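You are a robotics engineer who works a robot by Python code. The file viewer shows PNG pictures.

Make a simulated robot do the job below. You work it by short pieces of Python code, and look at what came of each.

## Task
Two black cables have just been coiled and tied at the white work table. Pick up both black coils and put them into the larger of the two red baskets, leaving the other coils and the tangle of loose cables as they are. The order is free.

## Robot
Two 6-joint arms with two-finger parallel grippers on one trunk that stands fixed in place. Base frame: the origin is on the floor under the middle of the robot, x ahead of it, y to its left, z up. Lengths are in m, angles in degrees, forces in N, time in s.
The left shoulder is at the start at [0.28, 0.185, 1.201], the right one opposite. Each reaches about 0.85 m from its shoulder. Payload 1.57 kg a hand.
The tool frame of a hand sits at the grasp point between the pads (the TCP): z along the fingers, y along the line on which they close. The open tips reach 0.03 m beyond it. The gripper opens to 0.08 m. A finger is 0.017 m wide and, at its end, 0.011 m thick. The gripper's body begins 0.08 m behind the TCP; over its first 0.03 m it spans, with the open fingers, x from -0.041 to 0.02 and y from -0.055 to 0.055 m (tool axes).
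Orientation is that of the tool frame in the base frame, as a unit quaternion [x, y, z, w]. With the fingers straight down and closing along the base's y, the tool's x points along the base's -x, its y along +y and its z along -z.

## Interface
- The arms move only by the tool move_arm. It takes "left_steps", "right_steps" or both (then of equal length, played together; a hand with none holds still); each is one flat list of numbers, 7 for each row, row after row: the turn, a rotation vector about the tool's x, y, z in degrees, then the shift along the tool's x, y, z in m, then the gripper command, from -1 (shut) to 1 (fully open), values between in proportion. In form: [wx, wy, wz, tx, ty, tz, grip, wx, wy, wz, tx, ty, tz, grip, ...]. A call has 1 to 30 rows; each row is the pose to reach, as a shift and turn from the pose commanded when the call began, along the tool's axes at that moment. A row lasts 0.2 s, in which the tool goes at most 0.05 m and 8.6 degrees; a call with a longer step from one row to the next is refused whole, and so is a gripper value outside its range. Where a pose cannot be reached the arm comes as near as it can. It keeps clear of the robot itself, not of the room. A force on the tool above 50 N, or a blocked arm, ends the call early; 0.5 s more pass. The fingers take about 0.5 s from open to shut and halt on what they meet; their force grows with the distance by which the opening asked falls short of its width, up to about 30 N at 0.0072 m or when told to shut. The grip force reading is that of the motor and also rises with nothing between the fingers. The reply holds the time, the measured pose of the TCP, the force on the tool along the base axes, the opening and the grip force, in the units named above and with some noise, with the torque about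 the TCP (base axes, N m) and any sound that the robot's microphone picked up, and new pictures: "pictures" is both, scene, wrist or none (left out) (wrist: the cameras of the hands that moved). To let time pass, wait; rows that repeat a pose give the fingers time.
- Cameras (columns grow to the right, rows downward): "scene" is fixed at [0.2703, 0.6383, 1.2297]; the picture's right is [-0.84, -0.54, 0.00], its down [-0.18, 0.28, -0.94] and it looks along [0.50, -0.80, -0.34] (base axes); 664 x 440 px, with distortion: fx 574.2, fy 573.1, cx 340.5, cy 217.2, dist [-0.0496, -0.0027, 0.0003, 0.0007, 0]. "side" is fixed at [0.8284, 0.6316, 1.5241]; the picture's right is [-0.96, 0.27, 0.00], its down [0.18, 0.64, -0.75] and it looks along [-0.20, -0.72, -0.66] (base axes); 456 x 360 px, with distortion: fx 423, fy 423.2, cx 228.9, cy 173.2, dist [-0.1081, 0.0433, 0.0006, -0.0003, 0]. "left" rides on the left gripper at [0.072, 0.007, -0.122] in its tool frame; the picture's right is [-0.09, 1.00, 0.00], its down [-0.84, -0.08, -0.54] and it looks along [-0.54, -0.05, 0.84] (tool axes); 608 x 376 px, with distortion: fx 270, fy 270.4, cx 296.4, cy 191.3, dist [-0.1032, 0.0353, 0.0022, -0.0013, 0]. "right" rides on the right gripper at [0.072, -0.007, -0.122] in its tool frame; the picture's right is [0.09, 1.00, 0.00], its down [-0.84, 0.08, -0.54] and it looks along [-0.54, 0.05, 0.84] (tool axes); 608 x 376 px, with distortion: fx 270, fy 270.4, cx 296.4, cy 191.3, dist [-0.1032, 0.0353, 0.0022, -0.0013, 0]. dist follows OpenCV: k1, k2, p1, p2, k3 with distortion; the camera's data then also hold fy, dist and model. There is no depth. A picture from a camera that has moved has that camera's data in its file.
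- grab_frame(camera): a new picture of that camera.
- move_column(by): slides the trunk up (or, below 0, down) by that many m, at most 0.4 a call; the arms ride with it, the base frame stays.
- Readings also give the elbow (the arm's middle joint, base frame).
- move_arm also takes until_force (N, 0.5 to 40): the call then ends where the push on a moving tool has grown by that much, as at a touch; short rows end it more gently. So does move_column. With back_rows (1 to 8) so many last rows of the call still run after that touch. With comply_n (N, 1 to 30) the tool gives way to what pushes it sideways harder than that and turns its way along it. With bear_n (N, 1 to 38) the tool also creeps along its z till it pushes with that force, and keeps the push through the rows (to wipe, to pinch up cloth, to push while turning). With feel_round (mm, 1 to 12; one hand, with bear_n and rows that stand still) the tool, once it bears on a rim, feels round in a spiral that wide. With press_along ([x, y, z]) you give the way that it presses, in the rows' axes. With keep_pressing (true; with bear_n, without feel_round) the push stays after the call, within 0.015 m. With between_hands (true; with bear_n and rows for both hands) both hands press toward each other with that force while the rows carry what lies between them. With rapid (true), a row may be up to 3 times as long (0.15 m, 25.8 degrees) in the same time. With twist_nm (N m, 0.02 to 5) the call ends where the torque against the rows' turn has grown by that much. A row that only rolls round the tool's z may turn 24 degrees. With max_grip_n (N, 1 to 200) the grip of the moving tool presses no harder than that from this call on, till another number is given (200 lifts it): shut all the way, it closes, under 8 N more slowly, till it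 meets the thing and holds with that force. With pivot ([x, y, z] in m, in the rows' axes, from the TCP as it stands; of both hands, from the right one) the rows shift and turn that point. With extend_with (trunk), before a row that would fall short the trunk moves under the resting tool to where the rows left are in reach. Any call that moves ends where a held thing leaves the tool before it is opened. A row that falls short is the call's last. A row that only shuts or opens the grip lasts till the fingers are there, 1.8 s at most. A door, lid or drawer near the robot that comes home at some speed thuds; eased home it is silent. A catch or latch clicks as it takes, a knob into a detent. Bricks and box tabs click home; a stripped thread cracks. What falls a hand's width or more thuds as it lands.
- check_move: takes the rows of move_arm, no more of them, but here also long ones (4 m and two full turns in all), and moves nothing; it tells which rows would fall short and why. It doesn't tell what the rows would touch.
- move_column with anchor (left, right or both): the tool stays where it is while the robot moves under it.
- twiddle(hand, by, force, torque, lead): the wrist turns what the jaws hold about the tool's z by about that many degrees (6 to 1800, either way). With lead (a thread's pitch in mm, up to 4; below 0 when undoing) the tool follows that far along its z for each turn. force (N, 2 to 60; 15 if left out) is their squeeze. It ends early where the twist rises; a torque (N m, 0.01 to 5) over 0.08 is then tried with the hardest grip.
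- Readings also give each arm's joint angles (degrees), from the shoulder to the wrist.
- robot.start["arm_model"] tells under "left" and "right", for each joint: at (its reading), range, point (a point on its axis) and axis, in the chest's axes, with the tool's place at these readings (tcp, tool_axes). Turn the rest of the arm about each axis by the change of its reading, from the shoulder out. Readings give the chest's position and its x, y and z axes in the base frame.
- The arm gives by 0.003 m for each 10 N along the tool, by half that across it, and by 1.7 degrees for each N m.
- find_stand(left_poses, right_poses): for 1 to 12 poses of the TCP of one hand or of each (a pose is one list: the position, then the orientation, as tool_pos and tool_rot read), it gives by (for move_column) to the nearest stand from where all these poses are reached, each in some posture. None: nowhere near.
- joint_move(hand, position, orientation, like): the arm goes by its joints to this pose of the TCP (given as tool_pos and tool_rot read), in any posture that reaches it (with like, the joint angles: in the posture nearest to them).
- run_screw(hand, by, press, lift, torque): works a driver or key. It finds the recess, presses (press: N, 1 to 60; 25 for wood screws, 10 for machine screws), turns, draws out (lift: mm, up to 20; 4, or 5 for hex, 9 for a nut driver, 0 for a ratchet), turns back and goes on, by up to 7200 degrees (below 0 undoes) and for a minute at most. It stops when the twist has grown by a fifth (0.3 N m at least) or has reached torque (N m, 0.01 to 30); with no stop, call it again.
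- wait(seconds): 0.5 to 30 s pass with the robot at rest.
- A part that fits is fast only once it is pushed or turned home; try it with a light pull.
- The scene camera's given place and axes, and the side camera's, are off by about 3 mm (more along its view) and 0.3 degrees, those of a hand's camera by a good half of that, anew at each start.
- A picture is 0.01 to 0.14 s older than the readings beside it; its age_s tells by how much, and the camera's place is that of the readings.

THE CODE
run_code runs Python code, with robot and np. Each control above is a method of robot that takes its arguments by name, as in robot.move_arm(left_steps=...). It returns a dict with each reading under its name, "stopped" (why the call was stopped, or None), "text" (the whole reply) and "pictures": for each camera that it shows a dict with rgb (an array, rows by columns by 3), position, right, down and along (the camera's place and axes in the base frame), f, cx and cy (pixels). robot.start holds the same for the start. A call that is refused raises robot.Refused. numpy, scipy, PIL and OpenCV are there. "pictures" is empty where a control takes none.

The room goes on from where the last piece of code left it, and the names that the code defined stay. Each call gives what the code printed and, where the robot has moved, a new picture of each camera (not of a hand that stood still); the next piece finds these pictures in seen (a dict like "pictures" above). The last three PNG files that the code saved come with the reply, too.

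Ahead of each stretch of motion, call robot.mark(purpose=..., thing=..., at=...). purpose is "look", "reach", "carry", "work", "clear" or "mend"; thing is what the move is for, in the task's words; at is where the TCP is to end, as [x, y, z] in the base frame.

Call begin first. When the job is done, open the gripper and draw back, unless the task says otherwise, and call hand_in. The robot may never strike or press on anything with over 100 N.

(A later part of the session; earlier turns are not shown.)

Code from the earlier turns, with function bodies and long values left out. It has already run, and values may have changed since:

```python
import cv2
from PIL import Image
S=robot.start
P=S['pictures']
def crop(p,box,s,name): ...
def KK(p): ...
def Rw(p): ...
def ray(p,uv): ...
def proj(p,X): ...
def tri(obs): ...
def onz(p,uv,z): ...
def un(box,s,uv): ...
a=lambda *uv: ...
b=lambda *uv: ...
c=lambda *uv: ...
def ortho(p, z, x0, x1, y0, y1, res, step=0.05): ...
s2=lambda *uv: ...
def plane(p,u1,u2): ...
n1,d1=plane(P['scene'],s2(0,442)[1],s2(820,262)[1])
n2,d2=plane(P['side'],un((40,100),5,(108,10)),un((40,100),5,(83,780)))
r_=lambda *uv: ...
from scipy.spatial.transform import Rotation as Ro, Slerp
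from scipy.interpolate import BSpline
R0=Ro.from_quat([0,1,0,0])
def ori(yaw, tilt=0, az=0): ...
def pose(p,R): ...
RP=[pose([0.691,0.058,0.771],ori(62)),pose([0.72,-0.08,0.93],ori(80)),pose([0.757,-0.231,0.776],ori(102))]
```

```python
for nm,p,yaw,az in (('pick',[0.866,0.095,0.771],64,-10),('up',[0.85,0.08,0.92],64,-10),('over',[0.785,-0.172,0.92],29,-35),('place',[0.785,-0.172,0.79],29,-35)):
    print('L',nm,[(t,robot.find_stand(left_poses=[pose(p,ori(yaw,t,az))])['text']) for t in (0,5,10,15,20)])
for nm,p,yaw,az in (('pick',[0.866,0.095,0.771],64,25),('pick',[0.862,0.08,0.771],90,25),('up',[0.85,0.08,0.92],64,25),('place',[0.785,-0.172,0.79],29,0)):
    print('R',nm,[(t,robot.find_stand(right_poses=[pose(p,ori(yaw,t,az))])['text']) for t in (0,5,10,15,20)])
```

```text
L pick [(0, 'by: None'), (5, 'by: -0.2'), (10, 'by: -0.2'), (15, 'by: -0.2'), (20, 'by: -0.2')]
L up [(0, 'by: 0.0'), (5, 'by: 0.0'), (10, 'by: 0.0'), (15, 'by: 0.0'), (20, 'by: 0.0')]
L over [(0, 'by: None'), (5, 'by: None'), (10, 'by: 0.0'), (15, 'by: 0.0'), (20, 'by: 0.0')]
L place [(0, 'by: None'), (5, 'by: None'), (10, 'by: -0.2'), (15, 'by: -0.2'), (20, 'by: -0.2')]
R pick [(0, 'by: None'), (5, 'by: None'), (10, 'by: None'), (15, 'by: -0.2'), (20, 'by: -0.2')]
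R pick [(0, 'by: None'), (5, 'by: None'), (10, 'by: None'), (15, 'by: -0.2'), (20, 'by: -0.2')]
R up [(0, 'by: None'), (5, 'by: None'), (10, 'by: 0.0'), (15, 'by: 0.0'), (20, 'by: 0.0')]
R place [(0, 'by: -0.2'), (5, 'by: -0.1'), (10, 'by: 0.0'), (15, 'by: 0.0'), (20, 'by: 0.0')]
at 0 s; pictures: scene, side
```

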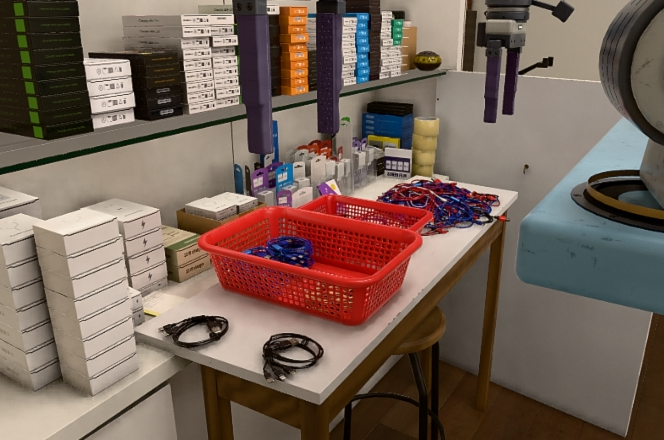

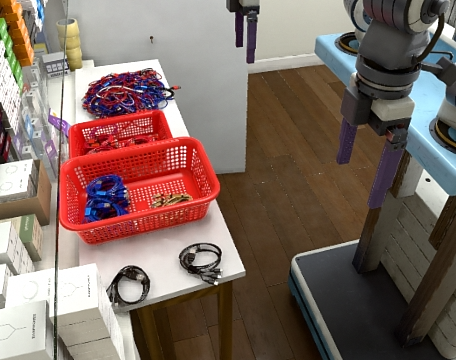

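```python
LP=[pose([0.864,0.095,0.771],ori(64,5,-10)),pose([0.85,0.08,0.91],ori(64,7,-10)),pose([0.78,-0.168,0.91],ori(29,11,-35)),pose([0.78,-0.168,0.79],ori(29,10,-35))]
print(robot.find_stand(left_poses=LP)['text'])
print(robot.find_stand(right_poses=RP+[pose([0.785,-0.172,0.79],ori(29))])['text'])
cmd={h:[np.array(S[h+'_tool_pos']),Ro.from_quat(S[h+'_tool_rot']),1.0] for h in('left','right')}
G=lambda w:2*w/0.08-1
def plan(h,ctrl,R,g,n=None,step=0.04,dstep=7.5,rot=(0,1),gr=(0,1)):
    """B-spline from the commanded pose over control points; eased; returns absolute rows"""
    p0,Ra,g0=cmd[h];C=np.array([p0]+list(ctrl),float);k=min(3,len(C)-1)
    kn=np.r_[[0]*k,np.linspace(0,1,len(C)-k+1),[1]*k]
    pts=BSpline(kn,C,k)(np.linspace(0,1,400));s=np.r_[0,np.cumsum(np.linalg.norm(np.diff(pts,axis=0),axis=1))]
    L=s[-1];sl=Slerp([0,1],Ro.concatenate([Ra,R]))
    def mk(n):
        w=np.ones(n)
        if n>=4: w[0]=.5;w[-1]=.35;w[-2]=.7
        out=[]
        for u in np.cumsum(w)/w.sum():
            p=np.array([np.interp(u*L,s,pts[:,i]) for i in range(3)])
            out.append([p,sl(float(np.clip((u-rot[0])/(rot[1]-rot[0]),0,1))),g0+(g-g0)*float(np.clip((u-gr[0])/(gr[1]-gr[0]),0,1))])
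        return out
    if n: return mk(n)
    for n in range(1,31):
        o=mk(n);q=[cmd[h]]+o
        if all(np.linalg.norm(q[i+1][0]-q[i][0])<=step and np.degrees((q[i][1].inv()*q[i+1][1]).magnitude())<=dstep for i in range(n)): return o
    raise ValueError
def rel(h,rows):
    p0,Ra,_=cmd[h];o=[]
    for p,R,g in rows: o+=list((Ra.inv()*R).as_rotvec(degrees=True))+list(Ra.inv().apply(p-p0))+[g]
    return [float(v) for v in o]
def chk(**rows): return robot.check_move(**{h+'_steps':rel(h,r) for h,r in rows.items()})['text']
def go(left=None,right=None,**kw):
    rows={h:r for h,r in(('left',left),('right',right)) if r}
    r=robot.move_arm(**{h+'_steps':rel(h,q) for h,q in rows.items()},**kw)
    for h,q in rows.items():
        cmd[h]=list(q[-1]) if not r['stopped'] else [np.array(r[h+'_tool_pos']),Ro.from_quat(r[h+'_tool_rot']),q[-1][2]]
    print(r['stopped']);print(r['text']);return r
```

```text
by: -0.1
by: -0.1
at 0 s; pictures: scene, side
```

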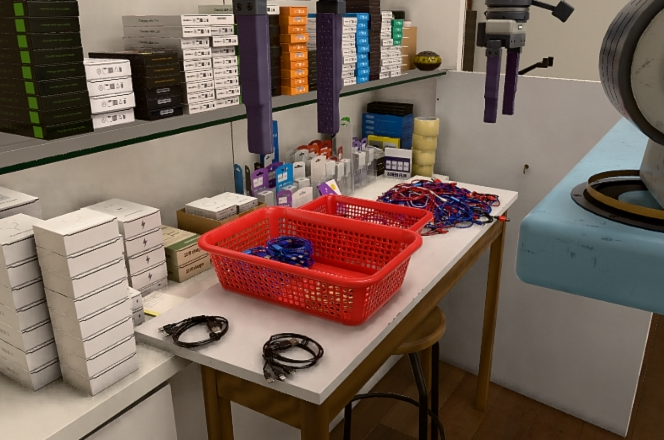

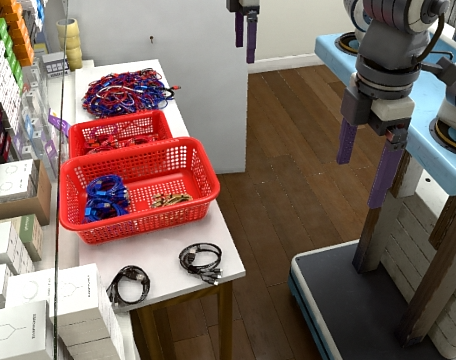

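```python
hovA=[0.691,0.056,0.825]
robot.mark(purpose='reach',thing='near black coil',at=hovA)
r=robot.move_column(by=-0.15);print(r['text'])
for h in cmd: cmd[h]=[np.array(r[h+'_tool_pos']),Ro.from_quat(r[h+'_tool_rot']),1.0]
rows=plan('right',[[0.60,-0.10,0.95],[0.685,0.056,0.93],hovA],ori(64),G(0.036),rot=(0,.85),gr=(.1,.7))
t=chk(right=rows);print(t)
```

```text
time: 2.5
left_tool_pos: [0.5487, 0.2667, 1.0103]
left_tool_rot: [0.0, 1.0, 0.0, 0.0]
left_wrist_force: [-0.7, -0.3, 0.4]
left_wrist_torque: [0.01, 0.0, 0.03]
left_opening: 0.08
left_finger_force: 0.0
left_joint angles: [17.1, -1.9, 0.0, 128.3, 0.0, 53.5, -17.1]
left_elbow: [0.3055, 0.191, 1.3796]
right_tool_pos: [0.5461, -0.2652, 0.9529]
right_tool_rot: [0.0, 1.0, 0.0, 0.0]
right_wrist_force: [-0.1, -0.4, -0.1]
right_wrist_torque: [0.01, -0.04, -0.03]
right_opening: 0.0802
right_finger_force: 0.1
right_joint angles: [16.7, 4.4, 0.0, 134.8, 0.0, 40.7, -16.7]
right_elbow: [0.3361, -0.2002, 1.375]
trunk travel left (down, up): [-0.646, 0.344]
chest position: [0.2794, 0.0001, 1.0516]
chest axes: [[1.0, 0.0, -0.0001], [0.0, 1.0, 0.0], [0.0001, 0.0, 1.0]]
every row is in reach
at 2 s; pictures: scene, right, left, side
```

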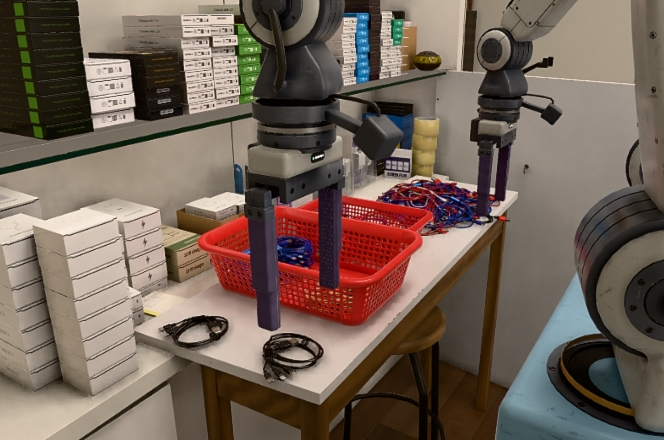

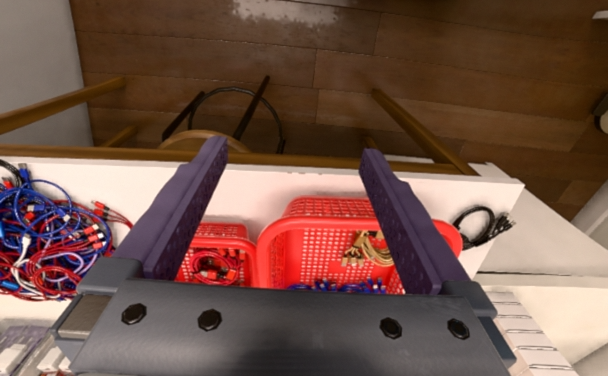

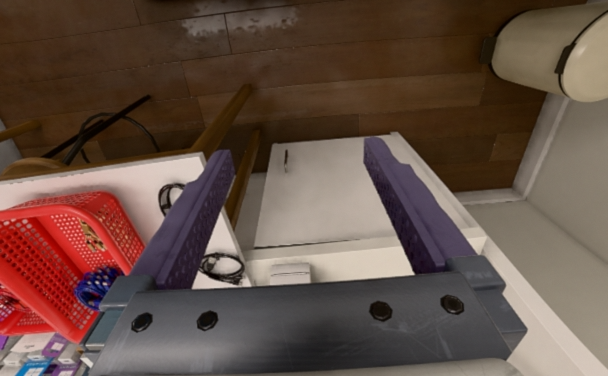

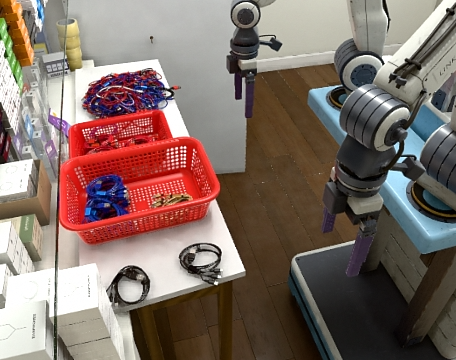

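```python
P1=dict(seen)
for p,R,g in rows:
    print(p.round(3))
    assert p[2]>0.89 or p[1]>0.01
r=go(right=rows)
```

```text
[ 0.552 -0.247  0.953]
[ 0.565 -0.211  0.951]
[ 0.579 -0.175  0.949]
[ 0.593 -0.139  0.946]
[ 0.608 -0.104  0.941]
[ 0.624 -0.07   0.934]
[ 0.64  -0.036  0.925]
[ 0.656 -0.004  0.912]
[0.671 0.026 0.892]
[0.684 0.048 0.864]
[0.69  0.055 0.838]
[0.691 0.056 0.825]
None
time: 5.4
left_tool_pos: [0.5486, 0.2668, 1.0098]
left_tool_rot: [0.0, 1.0, 0.0, 0.0]
left_wrist_force: [0.6, -0.9, 1.0]
left_wrist_torque: [0.0, 0.04, 0.02]
left_opening: 0.08
left_finger_force: 0.0
left_joint angles: [17.1, -1.9, 0.0, 128.4, 0.0, 53.4, -17.1]
left_elbow: [0.3055, 0.191, 1.3796]
right_tool_pos: [0.6904, 0.0566, 0.8245]
right_tool_rot: [-0.53, 0.848, -0.001, 0.001]
right_wrist_force: [0.5, -0.3, 0.6]
right_wrist_torque: [-0.02, -0.02, -0.01]
right_opening: 0.0358
right_finger_force: 0.1
right_joint angles: [-30.6, 46.4, 0.0, 94.2, -0.3, 39.3, -33.1]
right_elbow: [0.5088, -0.0504, 1.2524]
right joints allow a turn about the tool's z of: [200.0, -140.0]
trunk travel left (down, up): [-0.646, 0.344]
chest position: [0.2794, 0.0001, 1.0516]
chest axes: [[1.0, 0.0, -0.0001], [0.0, 1.0, 0.0], [0.0001, 0.0, 1.0]]
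at 5 s; pictures: scene, right, side
```

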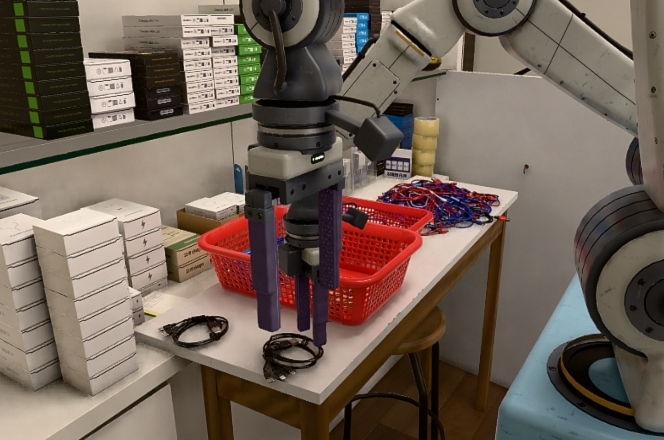

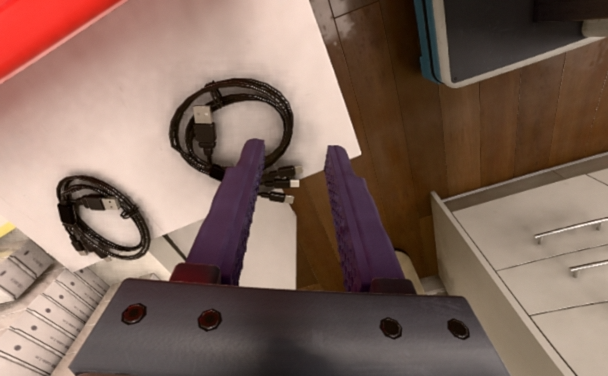

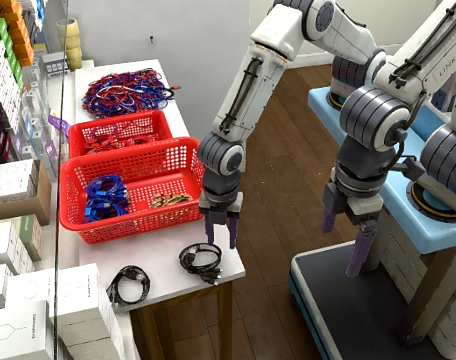

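```python
P2=dict(seen)
def foot(p,tcp,R,w,z,box,res=0.0002):
    x0,x1,y0,y1=box
    im=ortho(p,z,x0,x1,y0,y1,res,0.02)
    for s in(-1,1):
        q=np.array([np.array(tcp)+R.apply([dx,s*dy,0.025]) for dx,dy in((-.0085,w/2),(.0085,w/2),(.0085,w/2+.011),(-.0085,w/2+.011))])
        cv2.polylines(im,[np.c_[(y1-q[:,1])/res,(x1-q[:,0])/res].astype(np.int32)],True,(255,255,0),1)
    return im
bx=(0.63,0.80,-0.02,0.13)
Image.fromarray(np.hstack([foot(p,[0.691,0.056,0.77],ori(64),0.036,0.746,bx) for p in(P2['right'],P['side'])])).save('a.png')
crop(P2['right'],(150,60,370,220),5,'b.png')
crop(P2['right'],(40,160,170,280),8,'c.png')
print(tri([a(1001,570),b(992,303),c(428,95),r_(1110,78),(P2['right'],(361,154))]))
print(tri([a(868,310),b(678,185),c(285,383),r_(858,293),(P2['right'],(202,114))]))
```

```text
(array([0.6451, 0.0982, 0.738 ]), [array([ 0.9, -0.7]), array([-0.3,  1.3]), array([-0.6, -0.8]), array([-1. ,  1.9]), array([3.4, 0.2])])
(array([0.7479, 0.0204, 0.7478]), [array([ 1.1, -2. ]), array([-0.4,  1.3]), array([-0.1, -0.6]), array([-0.9,  1.3]), array([4.5, 0.6])])
at 5 s; pictures: a.png, b.png, c.png
```

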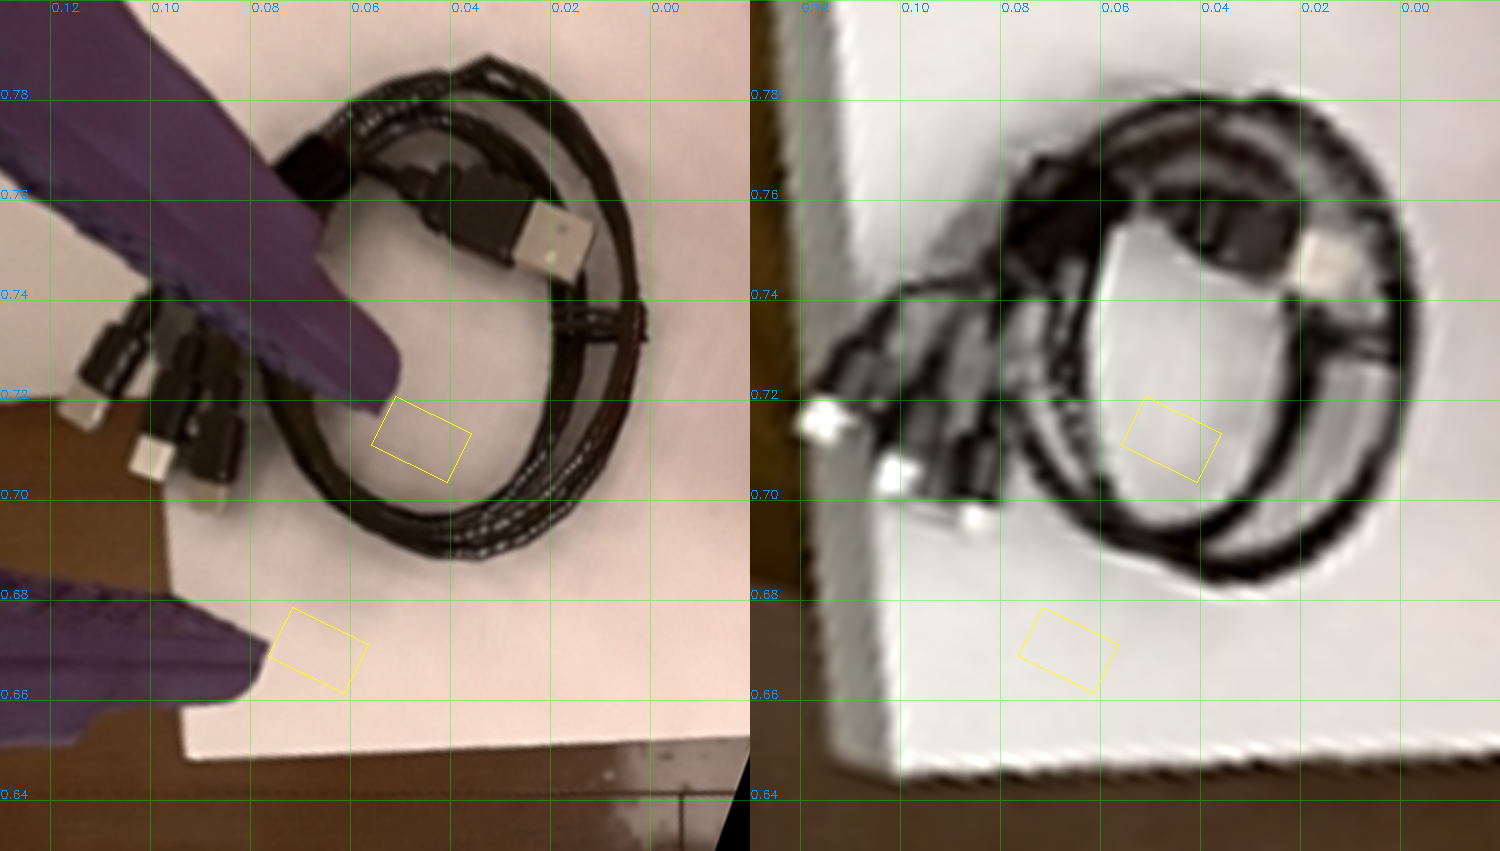

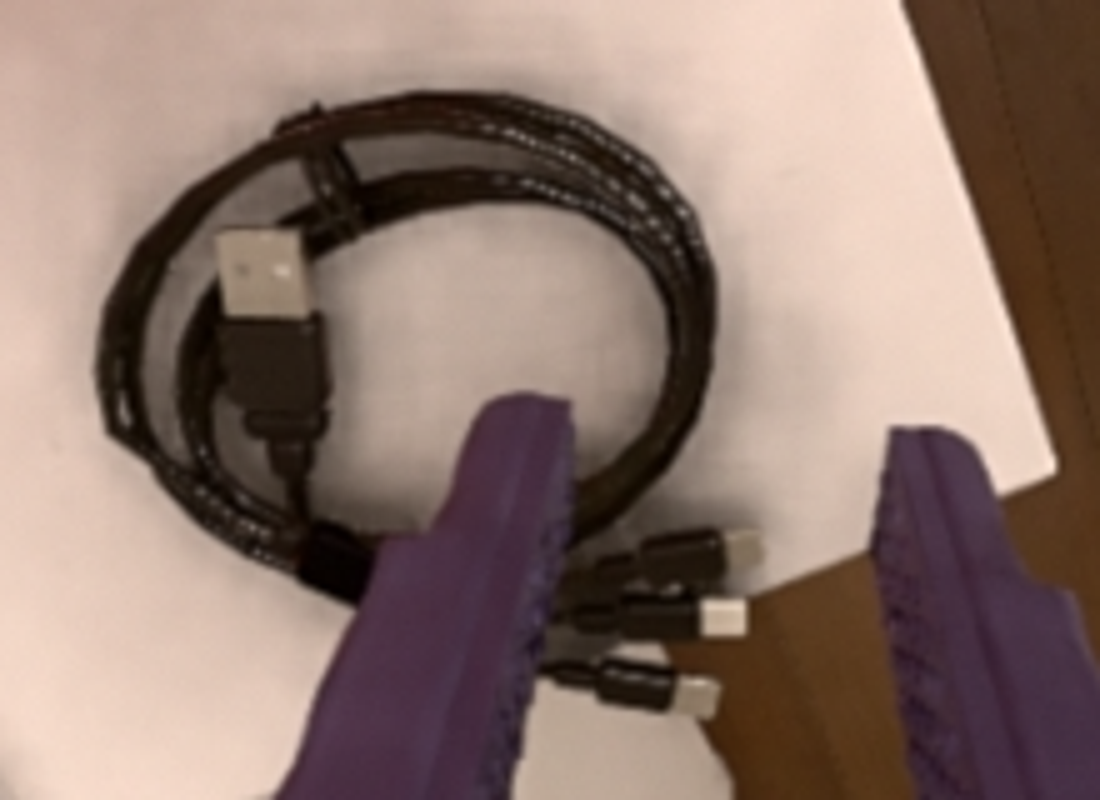

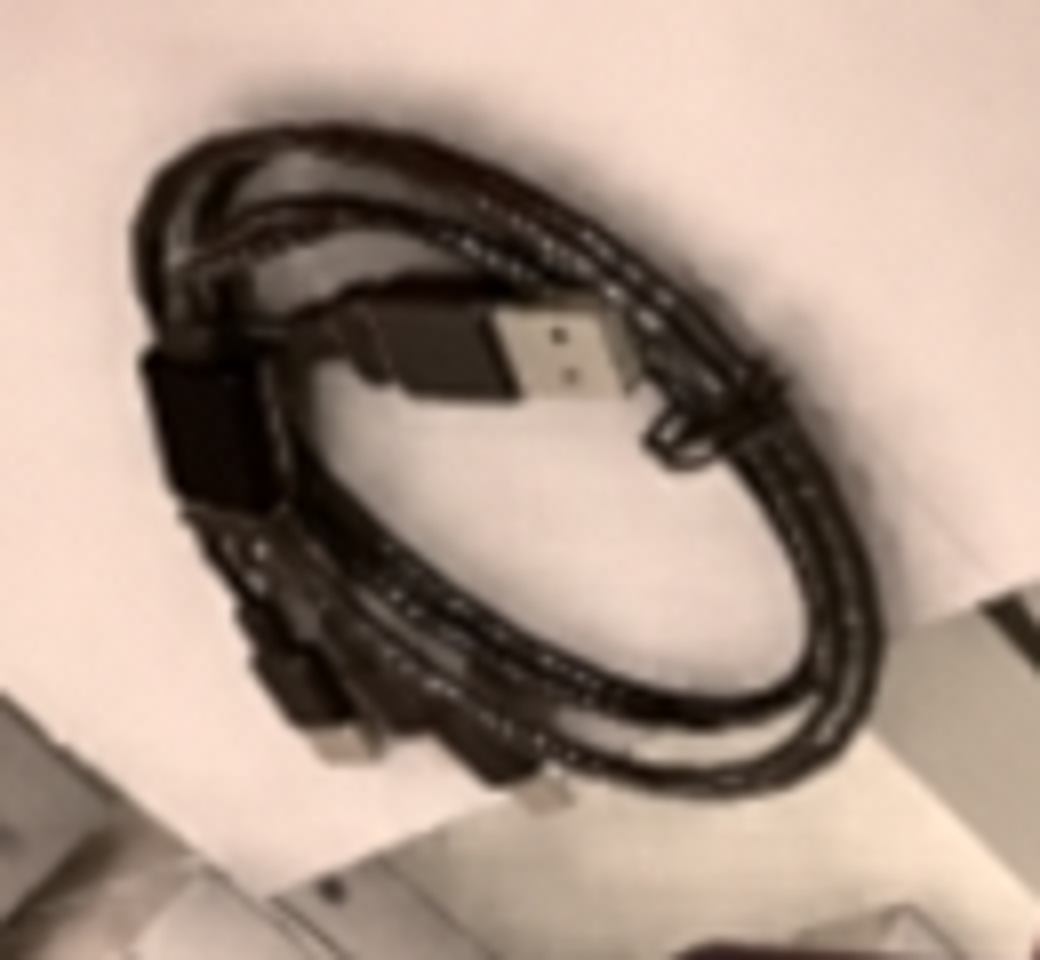

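```python
gA=[0.695,0.055,0.7705]
robot.mark(purpose='reach',thing='near black coil',at=gA)
r=go(right=plan('right',[[0.695,0.055,0.80],gA],ori(64),G(0.036),n=4))
if not r['stopped'] and abs(r['right_wrist_force'][2])<4:
    r=go(right=[[np.array(gA),ori(64),-1.0]],max_grip_n=20)
```

```text
None
time: 6.5
left_tool_pos: [0.5486, 0.2667, 1.0098]
left_tool_rot: [0.0, 1.0, 0.0, 0.0]
left_wrist_force: [-0.3, 0.9, -0.5]
left_wrist_torque: [-0.02, 0.05, -0.02]
left_opening: 0.08
left_finger_force: 0.0
left_joint angles: [17.1, -1.9, 0.0, 128.4, 0.0, 53.4, -17.1]
left_elbow: [0.3055, 0.191, 1.3796]
right_tool_pos: [0.694, 0.0568, 0.7705]
right_tool_rot: [-0.53, 0.848, -0.001, 0.001]
right_wrist_force: [-0.4, 0.8, 0.1]
right_wrist_torque: [-0.03, -0.01, 0.04]
right_opening: 0.0358
right_finger_force: 0.3
right_joint angles: [-30.3, 53.7, 0.0, 92.1, -0.3, 34.1, -33.4]
right_elbow: [0.5262, -0.0408, 1.2143]
right joints allow a turn about the tool's z of: [200.0, -140.0]
trunk travel left (down, up): [-0.646, 0.344]
chest position: [0.2794, 0.0001, 1.0516]
chest axes: [[1.0, 0.0, -0.0001], [0.0, 1.0, 0.0], [0.0001, 0.0, 1.0]]
None
time: 8.1
left_tool_pos: [0.5486, 0.2667, 1.0098]
left_tool_rot: [0.0, 1.0, 0.0, 0.0]
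left_wrist_force: [0.0, 0.3, 0.7]
left_mean force: [-0.17, -0.21, 0.15]
left_wrist_torque: [0.01, 0.01, 0.01]
left_opening: 0.08
left_finger_force: 0.0
left_joint angles: [17.1, -1.8, 0.0, 128.4, 0.0, 53.4, -17.1]
left_elbow: [0.3055, 0.191, 1.3796]
right_tool_pos: [0.6945, 0.0559, 0.7705]
right_tool_rot: [-0.53, 0.848, -0.001, 0.001]
right_wrist_force: [-0.6, 0.8, 0.3]
right_mean force: [-0.27, 0.18, 0.57]
right_wrist_torque: [0.02, 0.0, 0.0]
right_opening: 0.0124
right_finger_force: 16.1
right_joint angles: [-30.2, 53.7, 0.0, 92.1, -0.2, 34.1, -33.6]
right_elbow: [0.5262, -0.0408, 1.2143]
right joints allow a turn about the tool's z of: [200.0, -140.0]
trunk travel left (down, up): [-0.646, 0.344]
chest position: [0.2794, 0.0002, 1.0516]
chest axes: [[1.0, 0.0, -0.0001], [0.0, 1.0, -0.0001], [0.0001, 0.0001, 1.0]]
at 8 s; pictures: scene, right, side
```

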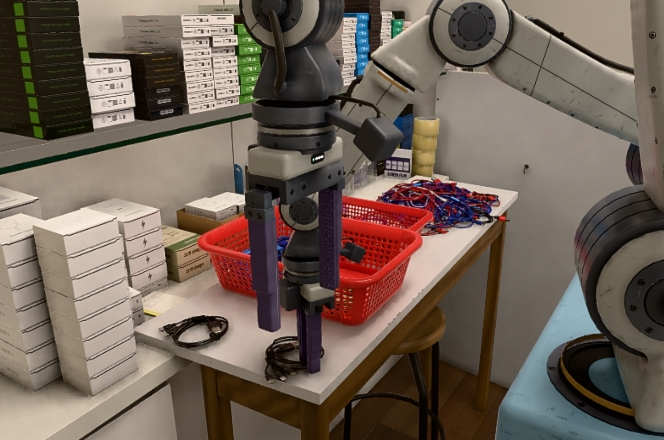

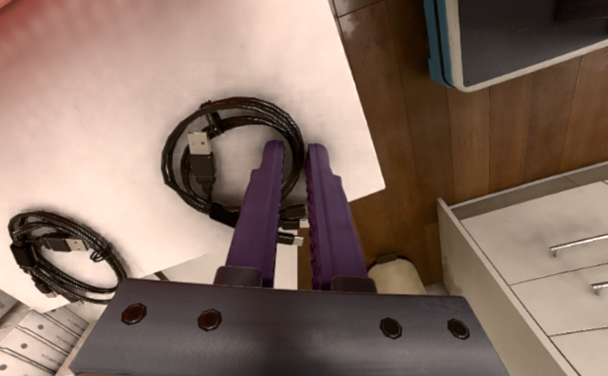

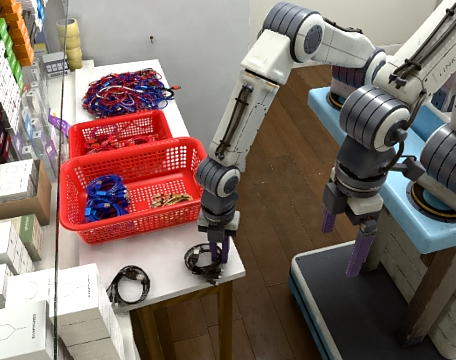

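```python
P3=dict(seen)
crop(P3['right'],(140,80,380,260),5,'a.png')
crop(P3['scene'],(240,310,350,400),8,'b.png')
crop(P3['side'],(165,225,255,300),10,'c.png')
```

```text
at 8 s; pictures: a.png, b.png, c.png
```

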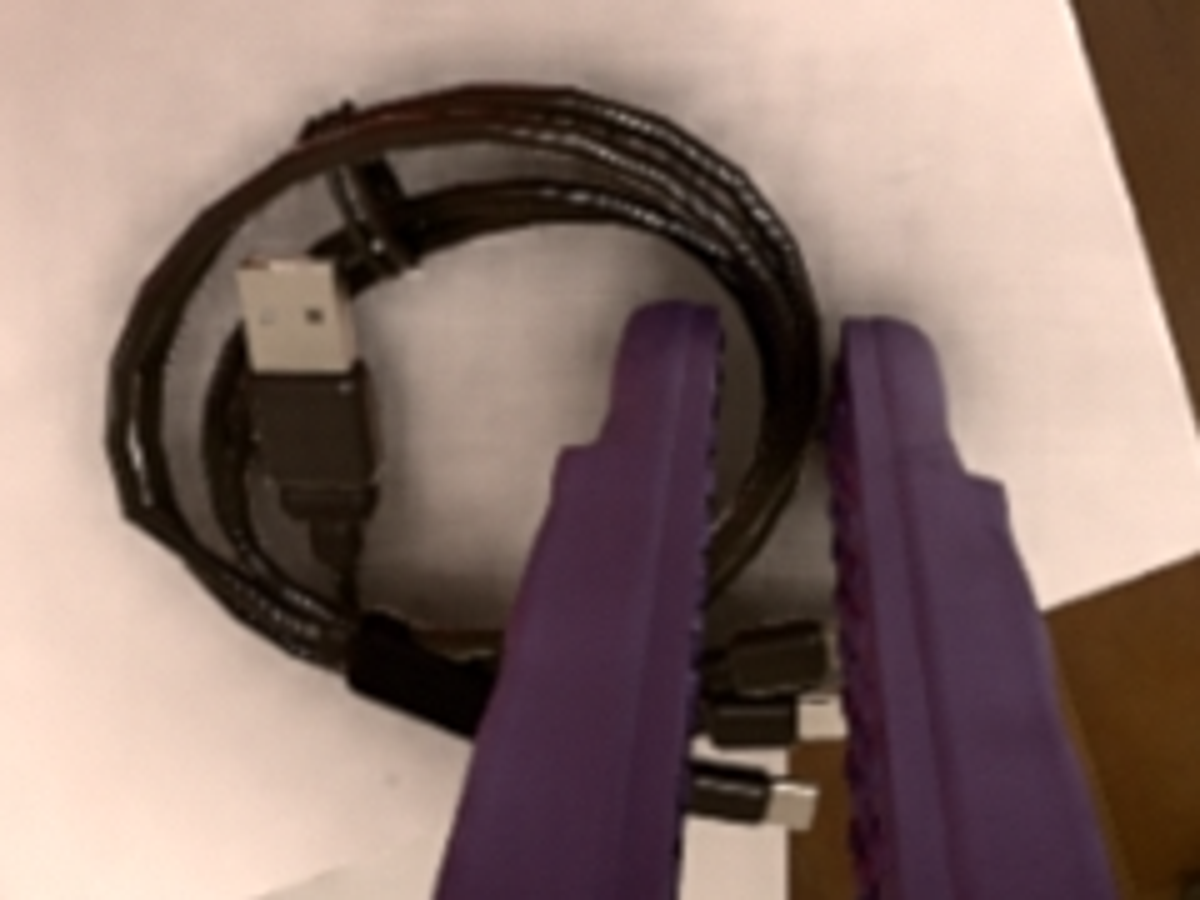

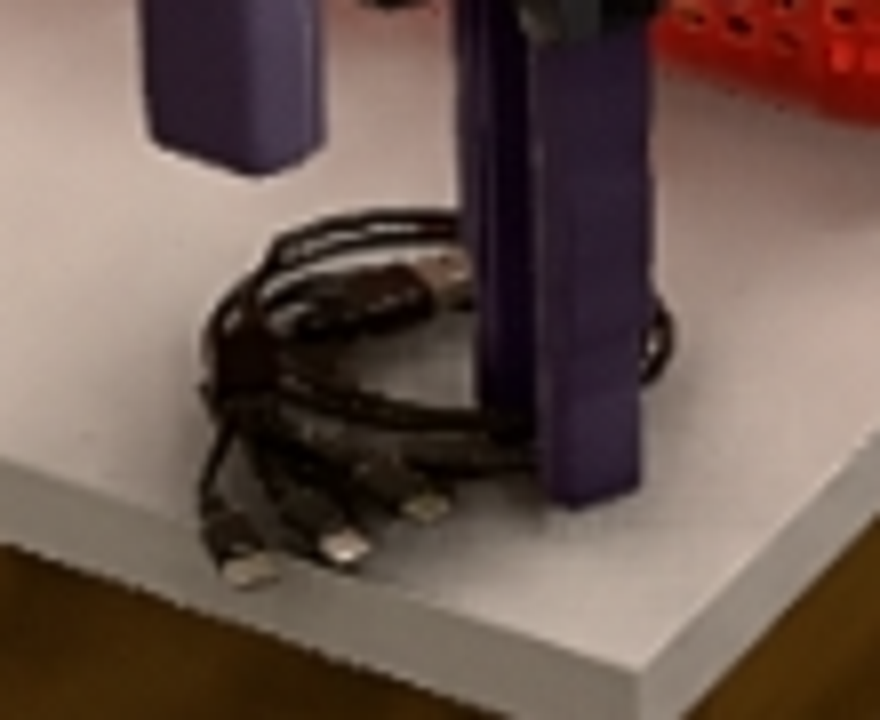

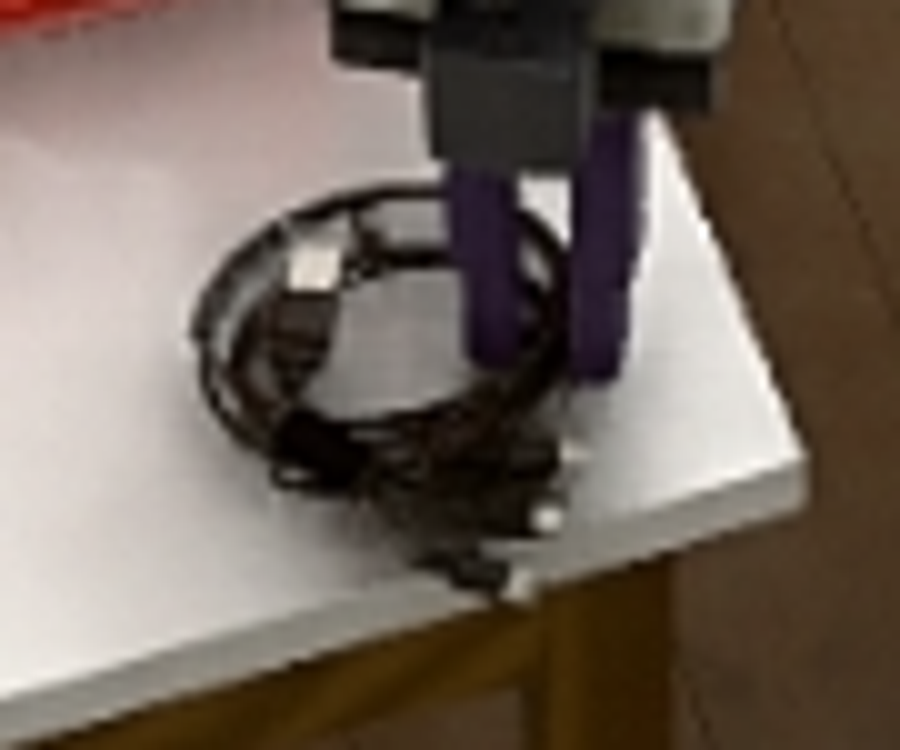

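```python
hA=[0.738,-0.229,0.83]
robot.mark(purpose='carry',thing='near black coil',at=[0.738,-0.229,0.776])
rows=plan('right',[[0.695,0.058,0.90],[0.708,0.0,0.935],[0.738,-0.229,0.94],hA],ori(94),-1.0,rot=(.15,.85),step=0.036)
for p,R,g in rows: print(p.round(3))
t=chk(right=rows);print(t)
assert 'every row' in t and all(p[2]>0.895 or p[1]>0.035 or p[1]<-0.15 for p,_,_ in rows)
r=go(right=rows)
```

```text
[0.695 0.055 0.788]
[0.695 0.054 0.822]
[0.696 0.05  0.855]
[0.699 0.038 0.887]
[0.703 0.015 0.911]
[ 0.708 -0.016  0.923]
[ 0.713 -0.049  0.928]
[ 0.718 -0.083  0.931]
[ 0.723 -0.117  0.932]
[ 0.727 -0.15   0.927]
[ 0.732 -0.182  0.916]
[ 0.735 -0.208  0.895]
[ 0.737 -0.224  0.865]
[ 0.738 -0.229  0.842]
[ 0.738 -0.229  0.83 ]
every row is in reach
None
time: 11.6
left_tool_pos: [0.5486, 0.2666, 1.0098]
left_tool_rot: [0.0, 1.0, 0.0, 0.0]
left_wrist_force: [0.1, -0.5, -0.2]
left_wrist_torque: [-0.02, -0.01, -0.01]
left_opening: 0.08
left_finger_force: 0.1
left_joint angles: [17.1, -1.9, 0.0, 128.4, 0.0, 53.4, -17.1]
left_elbow: [0.3055, 0.191, 1.3796]
right_tool_pos: [0.738, -0.2296, 0.828]
right_tool_rot: [0.732, -0.681, -0.001, 0.001]
right_wrist_force: [0.6, -1.0, -0.3]
right_wrist_torque: [-0.01, -0.01, 0.02]
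right_opening: 0.0099
right_finger_force: 17.3
right_joint angles: [5.6, 44.0, 0.0, 98.1, 0.0, 38.1, -99.7]
right_elbow: [0.5334, -0.2076, 1.262]
right joints allow a turn about the tool's z of: [270.0, -70.0]
trunk travel left (down, up): [-0.646, 0.344]
chest position: [0.2793, 0.0001, 1.0516]
chest axes: [[1.0, -0.0001, -0.0001], [0.0001, 1.0, 0.0], [0.0001, 0.0, 1.0]]
at 12 s; pictures: scene, right, side
```

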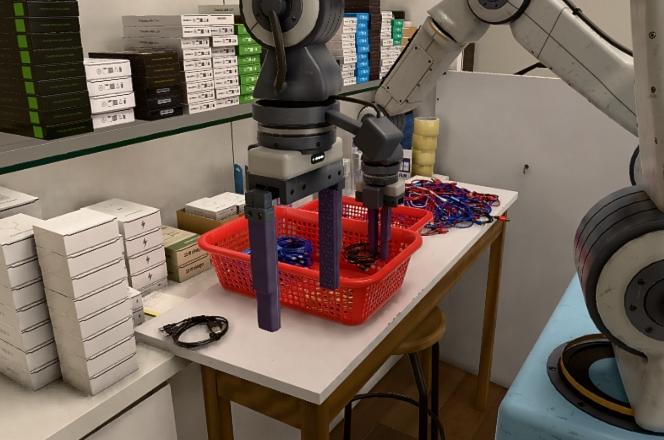

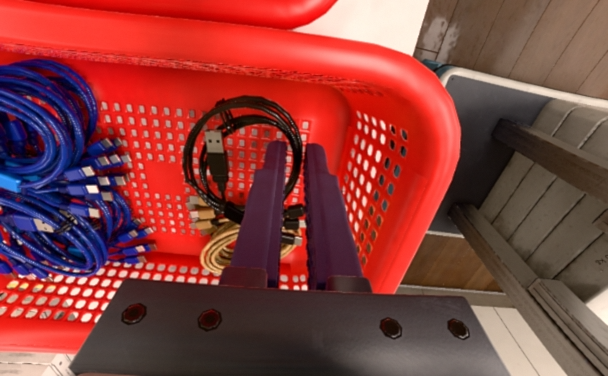

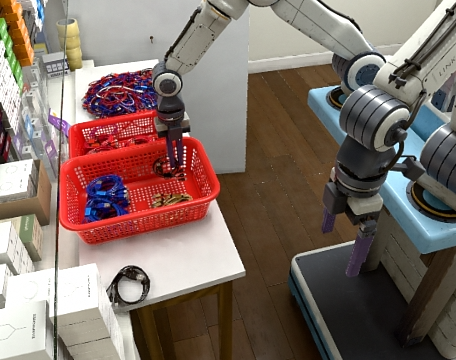

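```python
P4=dict(seen)
bx=(0.66,0.92,-0.30,-0.08)
Image.fromarray(np.hstack([ortho(P4['right'],z,*bx,0.0003,0.02) for z in(0.746,0.805)])).save('a.png')
crop(P4['scene'],(320,210,420,290),9,'b.png')
```

```text
at 12 s; pictures: a.png, b.png
```

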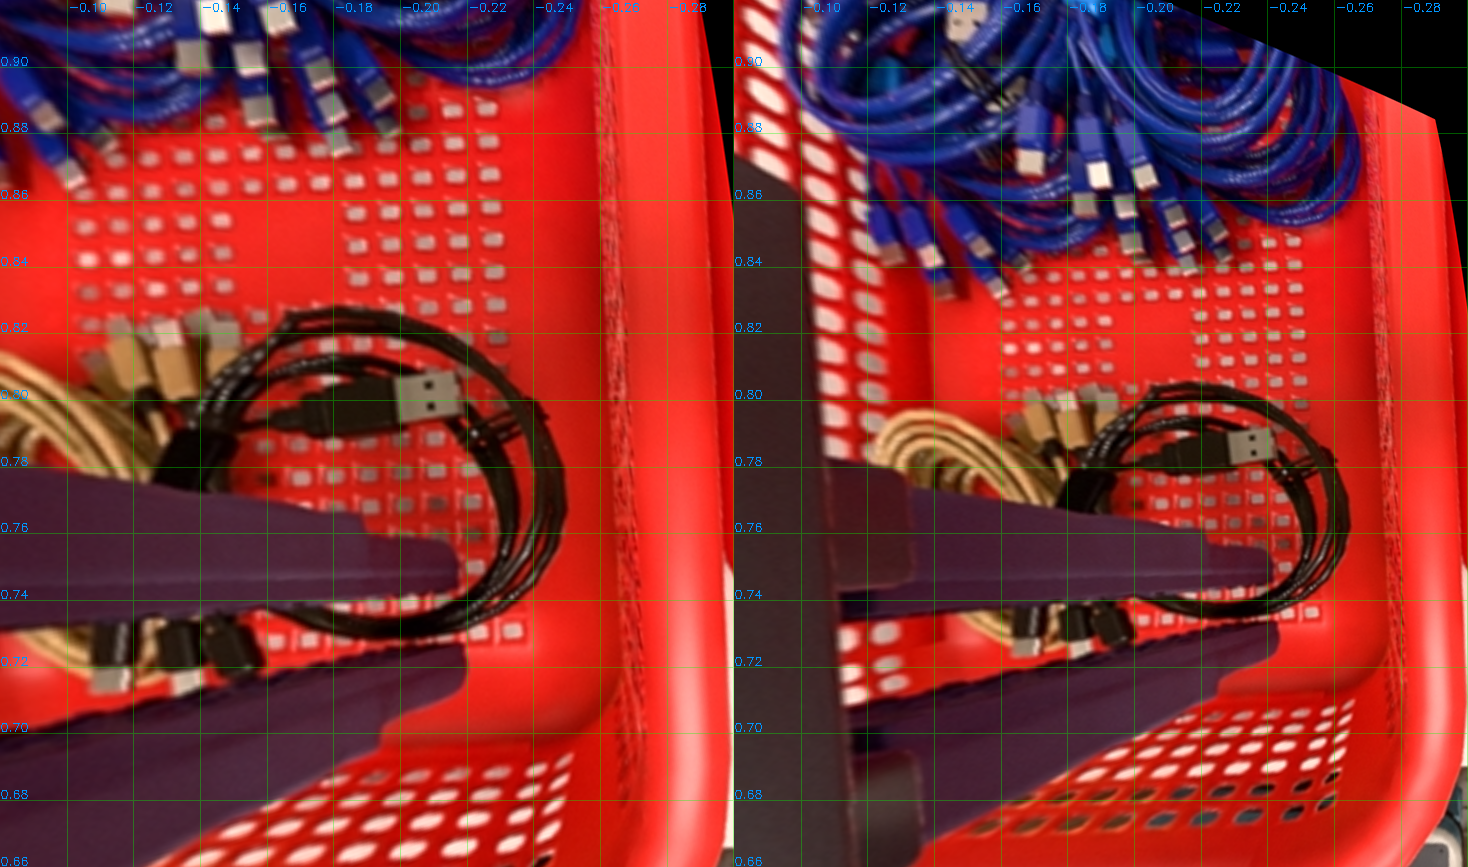

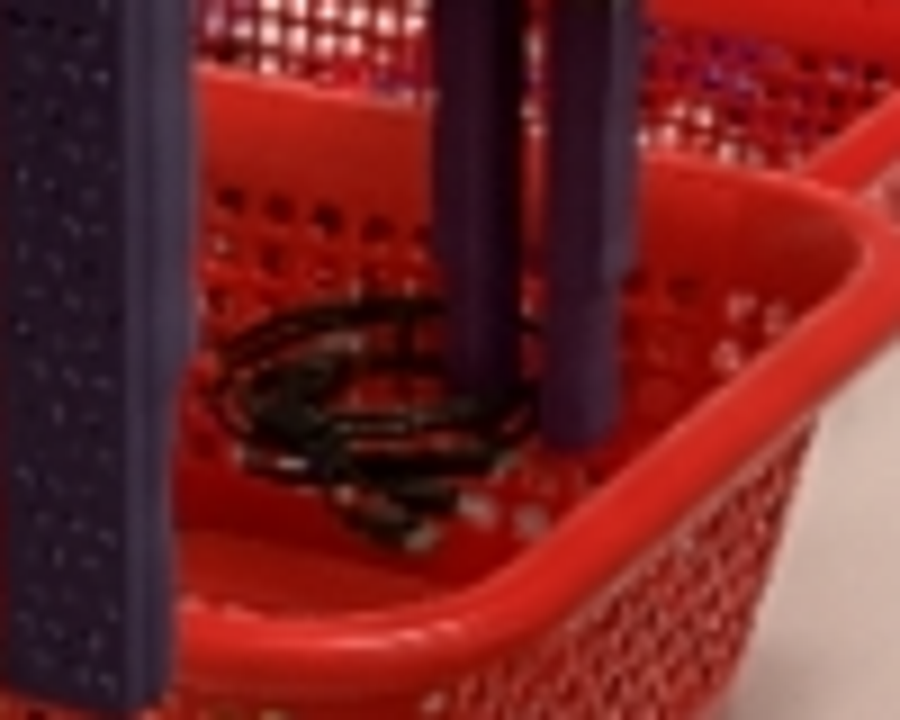

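```python
pA=[0.737,-0.224,0.774]
robot.mark(purpose='carry',thing='near black coil',at=pA)
r=go(right=plan('right',[[0.737,-0.224,0.81],pA],ori(95),-1.0,n=5),until_force=3)
```

```text
stopped in row 5 (right hand): the force on the tool changed by as much as was asked; the commanded pose now lies on the row's line, as far along as the tool got
time: 14.8
left_tool_pos: [0.5483, 0.2669, 1.009]
left_tool_rot: [0.0, 1.0, 0.0, 0.0]
left_wrist_force: [0.3, 0.4, 0.6]
left_wrist_torque: [-0.04, 0.01, 0.03]
left_opening: 0.08
left_finger_force: 0.0
left_joint angles: [17.1, -1.8, 0.0, 128.4, 0.0, 53.4, -17.1]
left_elbow: [0.3055, 0.191, 1.3796]
right_tool_pos: [0.7377, -0.2252, 0.7727]
right_tool_rot: [0.735, -0.678, -0.001, -0.002]
right_wrist_force: [-0.4, 0.0, 0.8]
right_wrist_torque: [0.01, 0.01, 0.01]
right_opening: 0.0098
right_finger_force: 16.4
right_joint angles: [5.1, 51.1, 0.0, 97.8, 0.5, 31.0, -100.2]
right_elbow: [0.5571, -0.2105, 1.2284]
right joints allow a turn about the tool's z of: [270.0, -70.0]
trunk travel left (down, up): [-0.645, 0.345]
chest position: [0.2794, 0.0001, 1.0516]
chest axes: [[1.0, 0.0, -0.0001], [0.0, 1.0, 0.0], [0.0001, 0.0, 1.0]]
stopped in row 5 (right hand): the force on the tool changed by as much as was asked; the commanded pose now lies on the row's line, as far along as the tool got
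at 15 s; pictures: scene, right, side
```

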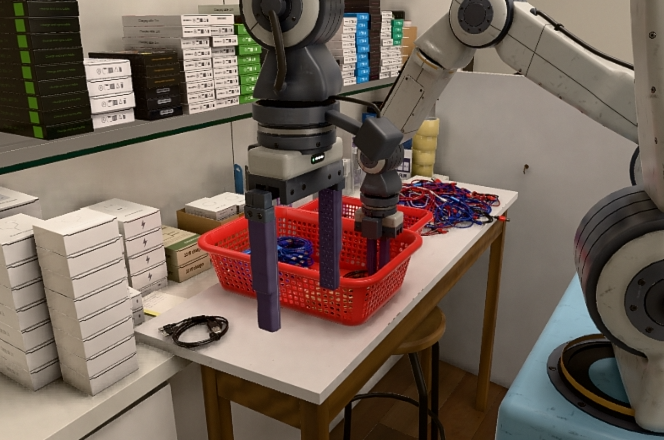

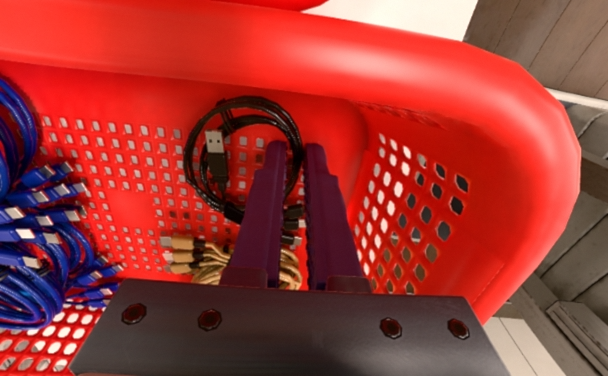

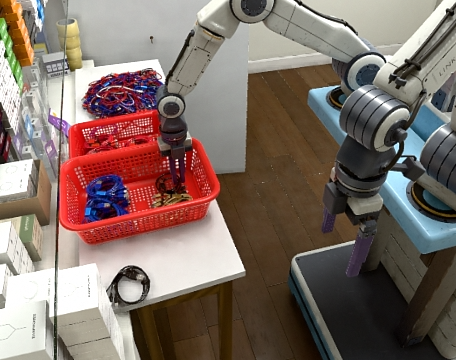

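```python
rest=[0.60,-0.33,0.95]
robot.mark(purpose='clear',thing='near black coil',at=rest)
p0,Ra,_=cmd['right']
rows=plan('right',[p0+[0,0,0.11],p0+[-0.01,-0.005,0.18],rest],Ra,G(0.03),gr=(-1,0))
rows=[[p0,Ra,G(0.03)]]+rows
t=chk(right=rows);print(t,[p.round(3) for p,_,_ in rows])
assert 'every row' in t and all(p[2]>0.89 or p[0]>0.72 for p,_,_ in rows)
r=go(right=rows[:1])
assert r['right_opening']>0.025
r=go(right=rows[1:])
bx=(0.82,0.98,0.0,0.15)
Image.fromarray(np.hstack([foot(p,[0.864,0.095,0.77],ori(64,5,-10),0.034,0.747,bx,0.0003) for p in(P2['right'],P['side'],P1['left'],P['scene'])])).save('a.png')
```

```text
every row is in reach [array([ 0.738, -0.225,  0.773]), array([ 0.738, -0.225,  0.792]), array([ 0.736, -0.226,  0.831]), array([ 0.73, -0.23,  0.87]), array([ 0.716, -0.241,  0.905]), array([ 0.692, -0.259,  0.93 ]), array([ 0.663, -0.281,  0.943]), array([ 0.632, -0.305,  0.949]), array([ 0.611, -0.322,  0.95 ]), array([ 0.6 , -0.33,  0.95])]
None
time: 15.4
left_tool_pos: [0.5483, 0.2669, 1.0091]
left_tool_rot: [0.0, 1.0, 0.0, 0.0]
left_wrist_force: [0.4, 0.7, -0.3]
left_mean force: [-0.05, -0.1, -0.02]
left_wrist_torque: [0.02, 0.04, 0.01]
left_opening: 0.08
left_finger_force: 0.0
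left_joint angles: [17.1, -1.8, 0.0, 128.4, 0.0, 53.4, -17.1]
left_elbow: [0.3055, 0.191, 1.3796]
right_tool_pos: [0.7378, -0.2251, 0.7728]
right_tool_rot: [0.739, -0.674, -0.001, -0.002]
right_wrist_force: [-0.5, -0.5, 0.2]
right_mean force: [0.03, 0.04, 0.07]
right_wrist_torque: [-0.05, 0.0, -0.05]
right_opening: 0.0297
right_finger_force: 0.0
right_joint angles: [5.1, 51.1, 0.0, 97.8, 0.5, 31.1, -100.7]
right_elbow: [0.5571, -0.2105, 1.2284]
right joints allow a turn about the tool's z of: [270.0, -70.0]
trunk travel left (down, up): [-0.645, 0.345]
chest position: [0.2794, 0.0001, 1.0516]
chest axes: [[1.0, 0.0, -0.0001], [0.0, 1.0, 0.0], [0.0001, 0.0, 1.0]]
None
time: 17.7
left_tool_pos: [0.5483, 0.2669, 1.009]
left_tool_rot: [0.0, 1.0, 0.0, 0.0]
left_wrist_force: [-0.1, -0.7, 0.3]
left_wrist_torque: [-0.05, 0.0, -0.01]
left_opening: 0.08
left_finger_force: 0.0
left_joint angles: [17.1, -1.8, 0.0, 128.4, 0.0, 53.5, -17.1]
left_elbow: [0.3055, 0.191, 1.3796]
right_tool_pos: [0.5985, -0.328, 0.9531]
right_tool_rot: [0.739, -0.674, 0.001, -0.001]
right_wrist_force: [-0.7, -0.1, -0.5]
right_wrist_torque: [0.01, -0.02, 0.0]
right_opening: 0.0297
right_finger_force: 0.0
right_joint angles: [24.2, 14.8, 0.0, 120.1, 0.1, 45.1, -119.6]
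right_elbow: [0.388, -0.2345, 1.36]
right joints allow a turn about the tool's z of: [290.0, -50.0]
trunk travel left (down, up): [-0.645, 0.345]
chest position: [0.2794, 0.0001, 1.0516]
chest axes: [[1.0, 0.0001, -0.0001], [-0.0001, 1.0, 0.0], [0.0001, 0.0, 1.0]]
at 18 s; pictures: scene, right, side, a.png
```

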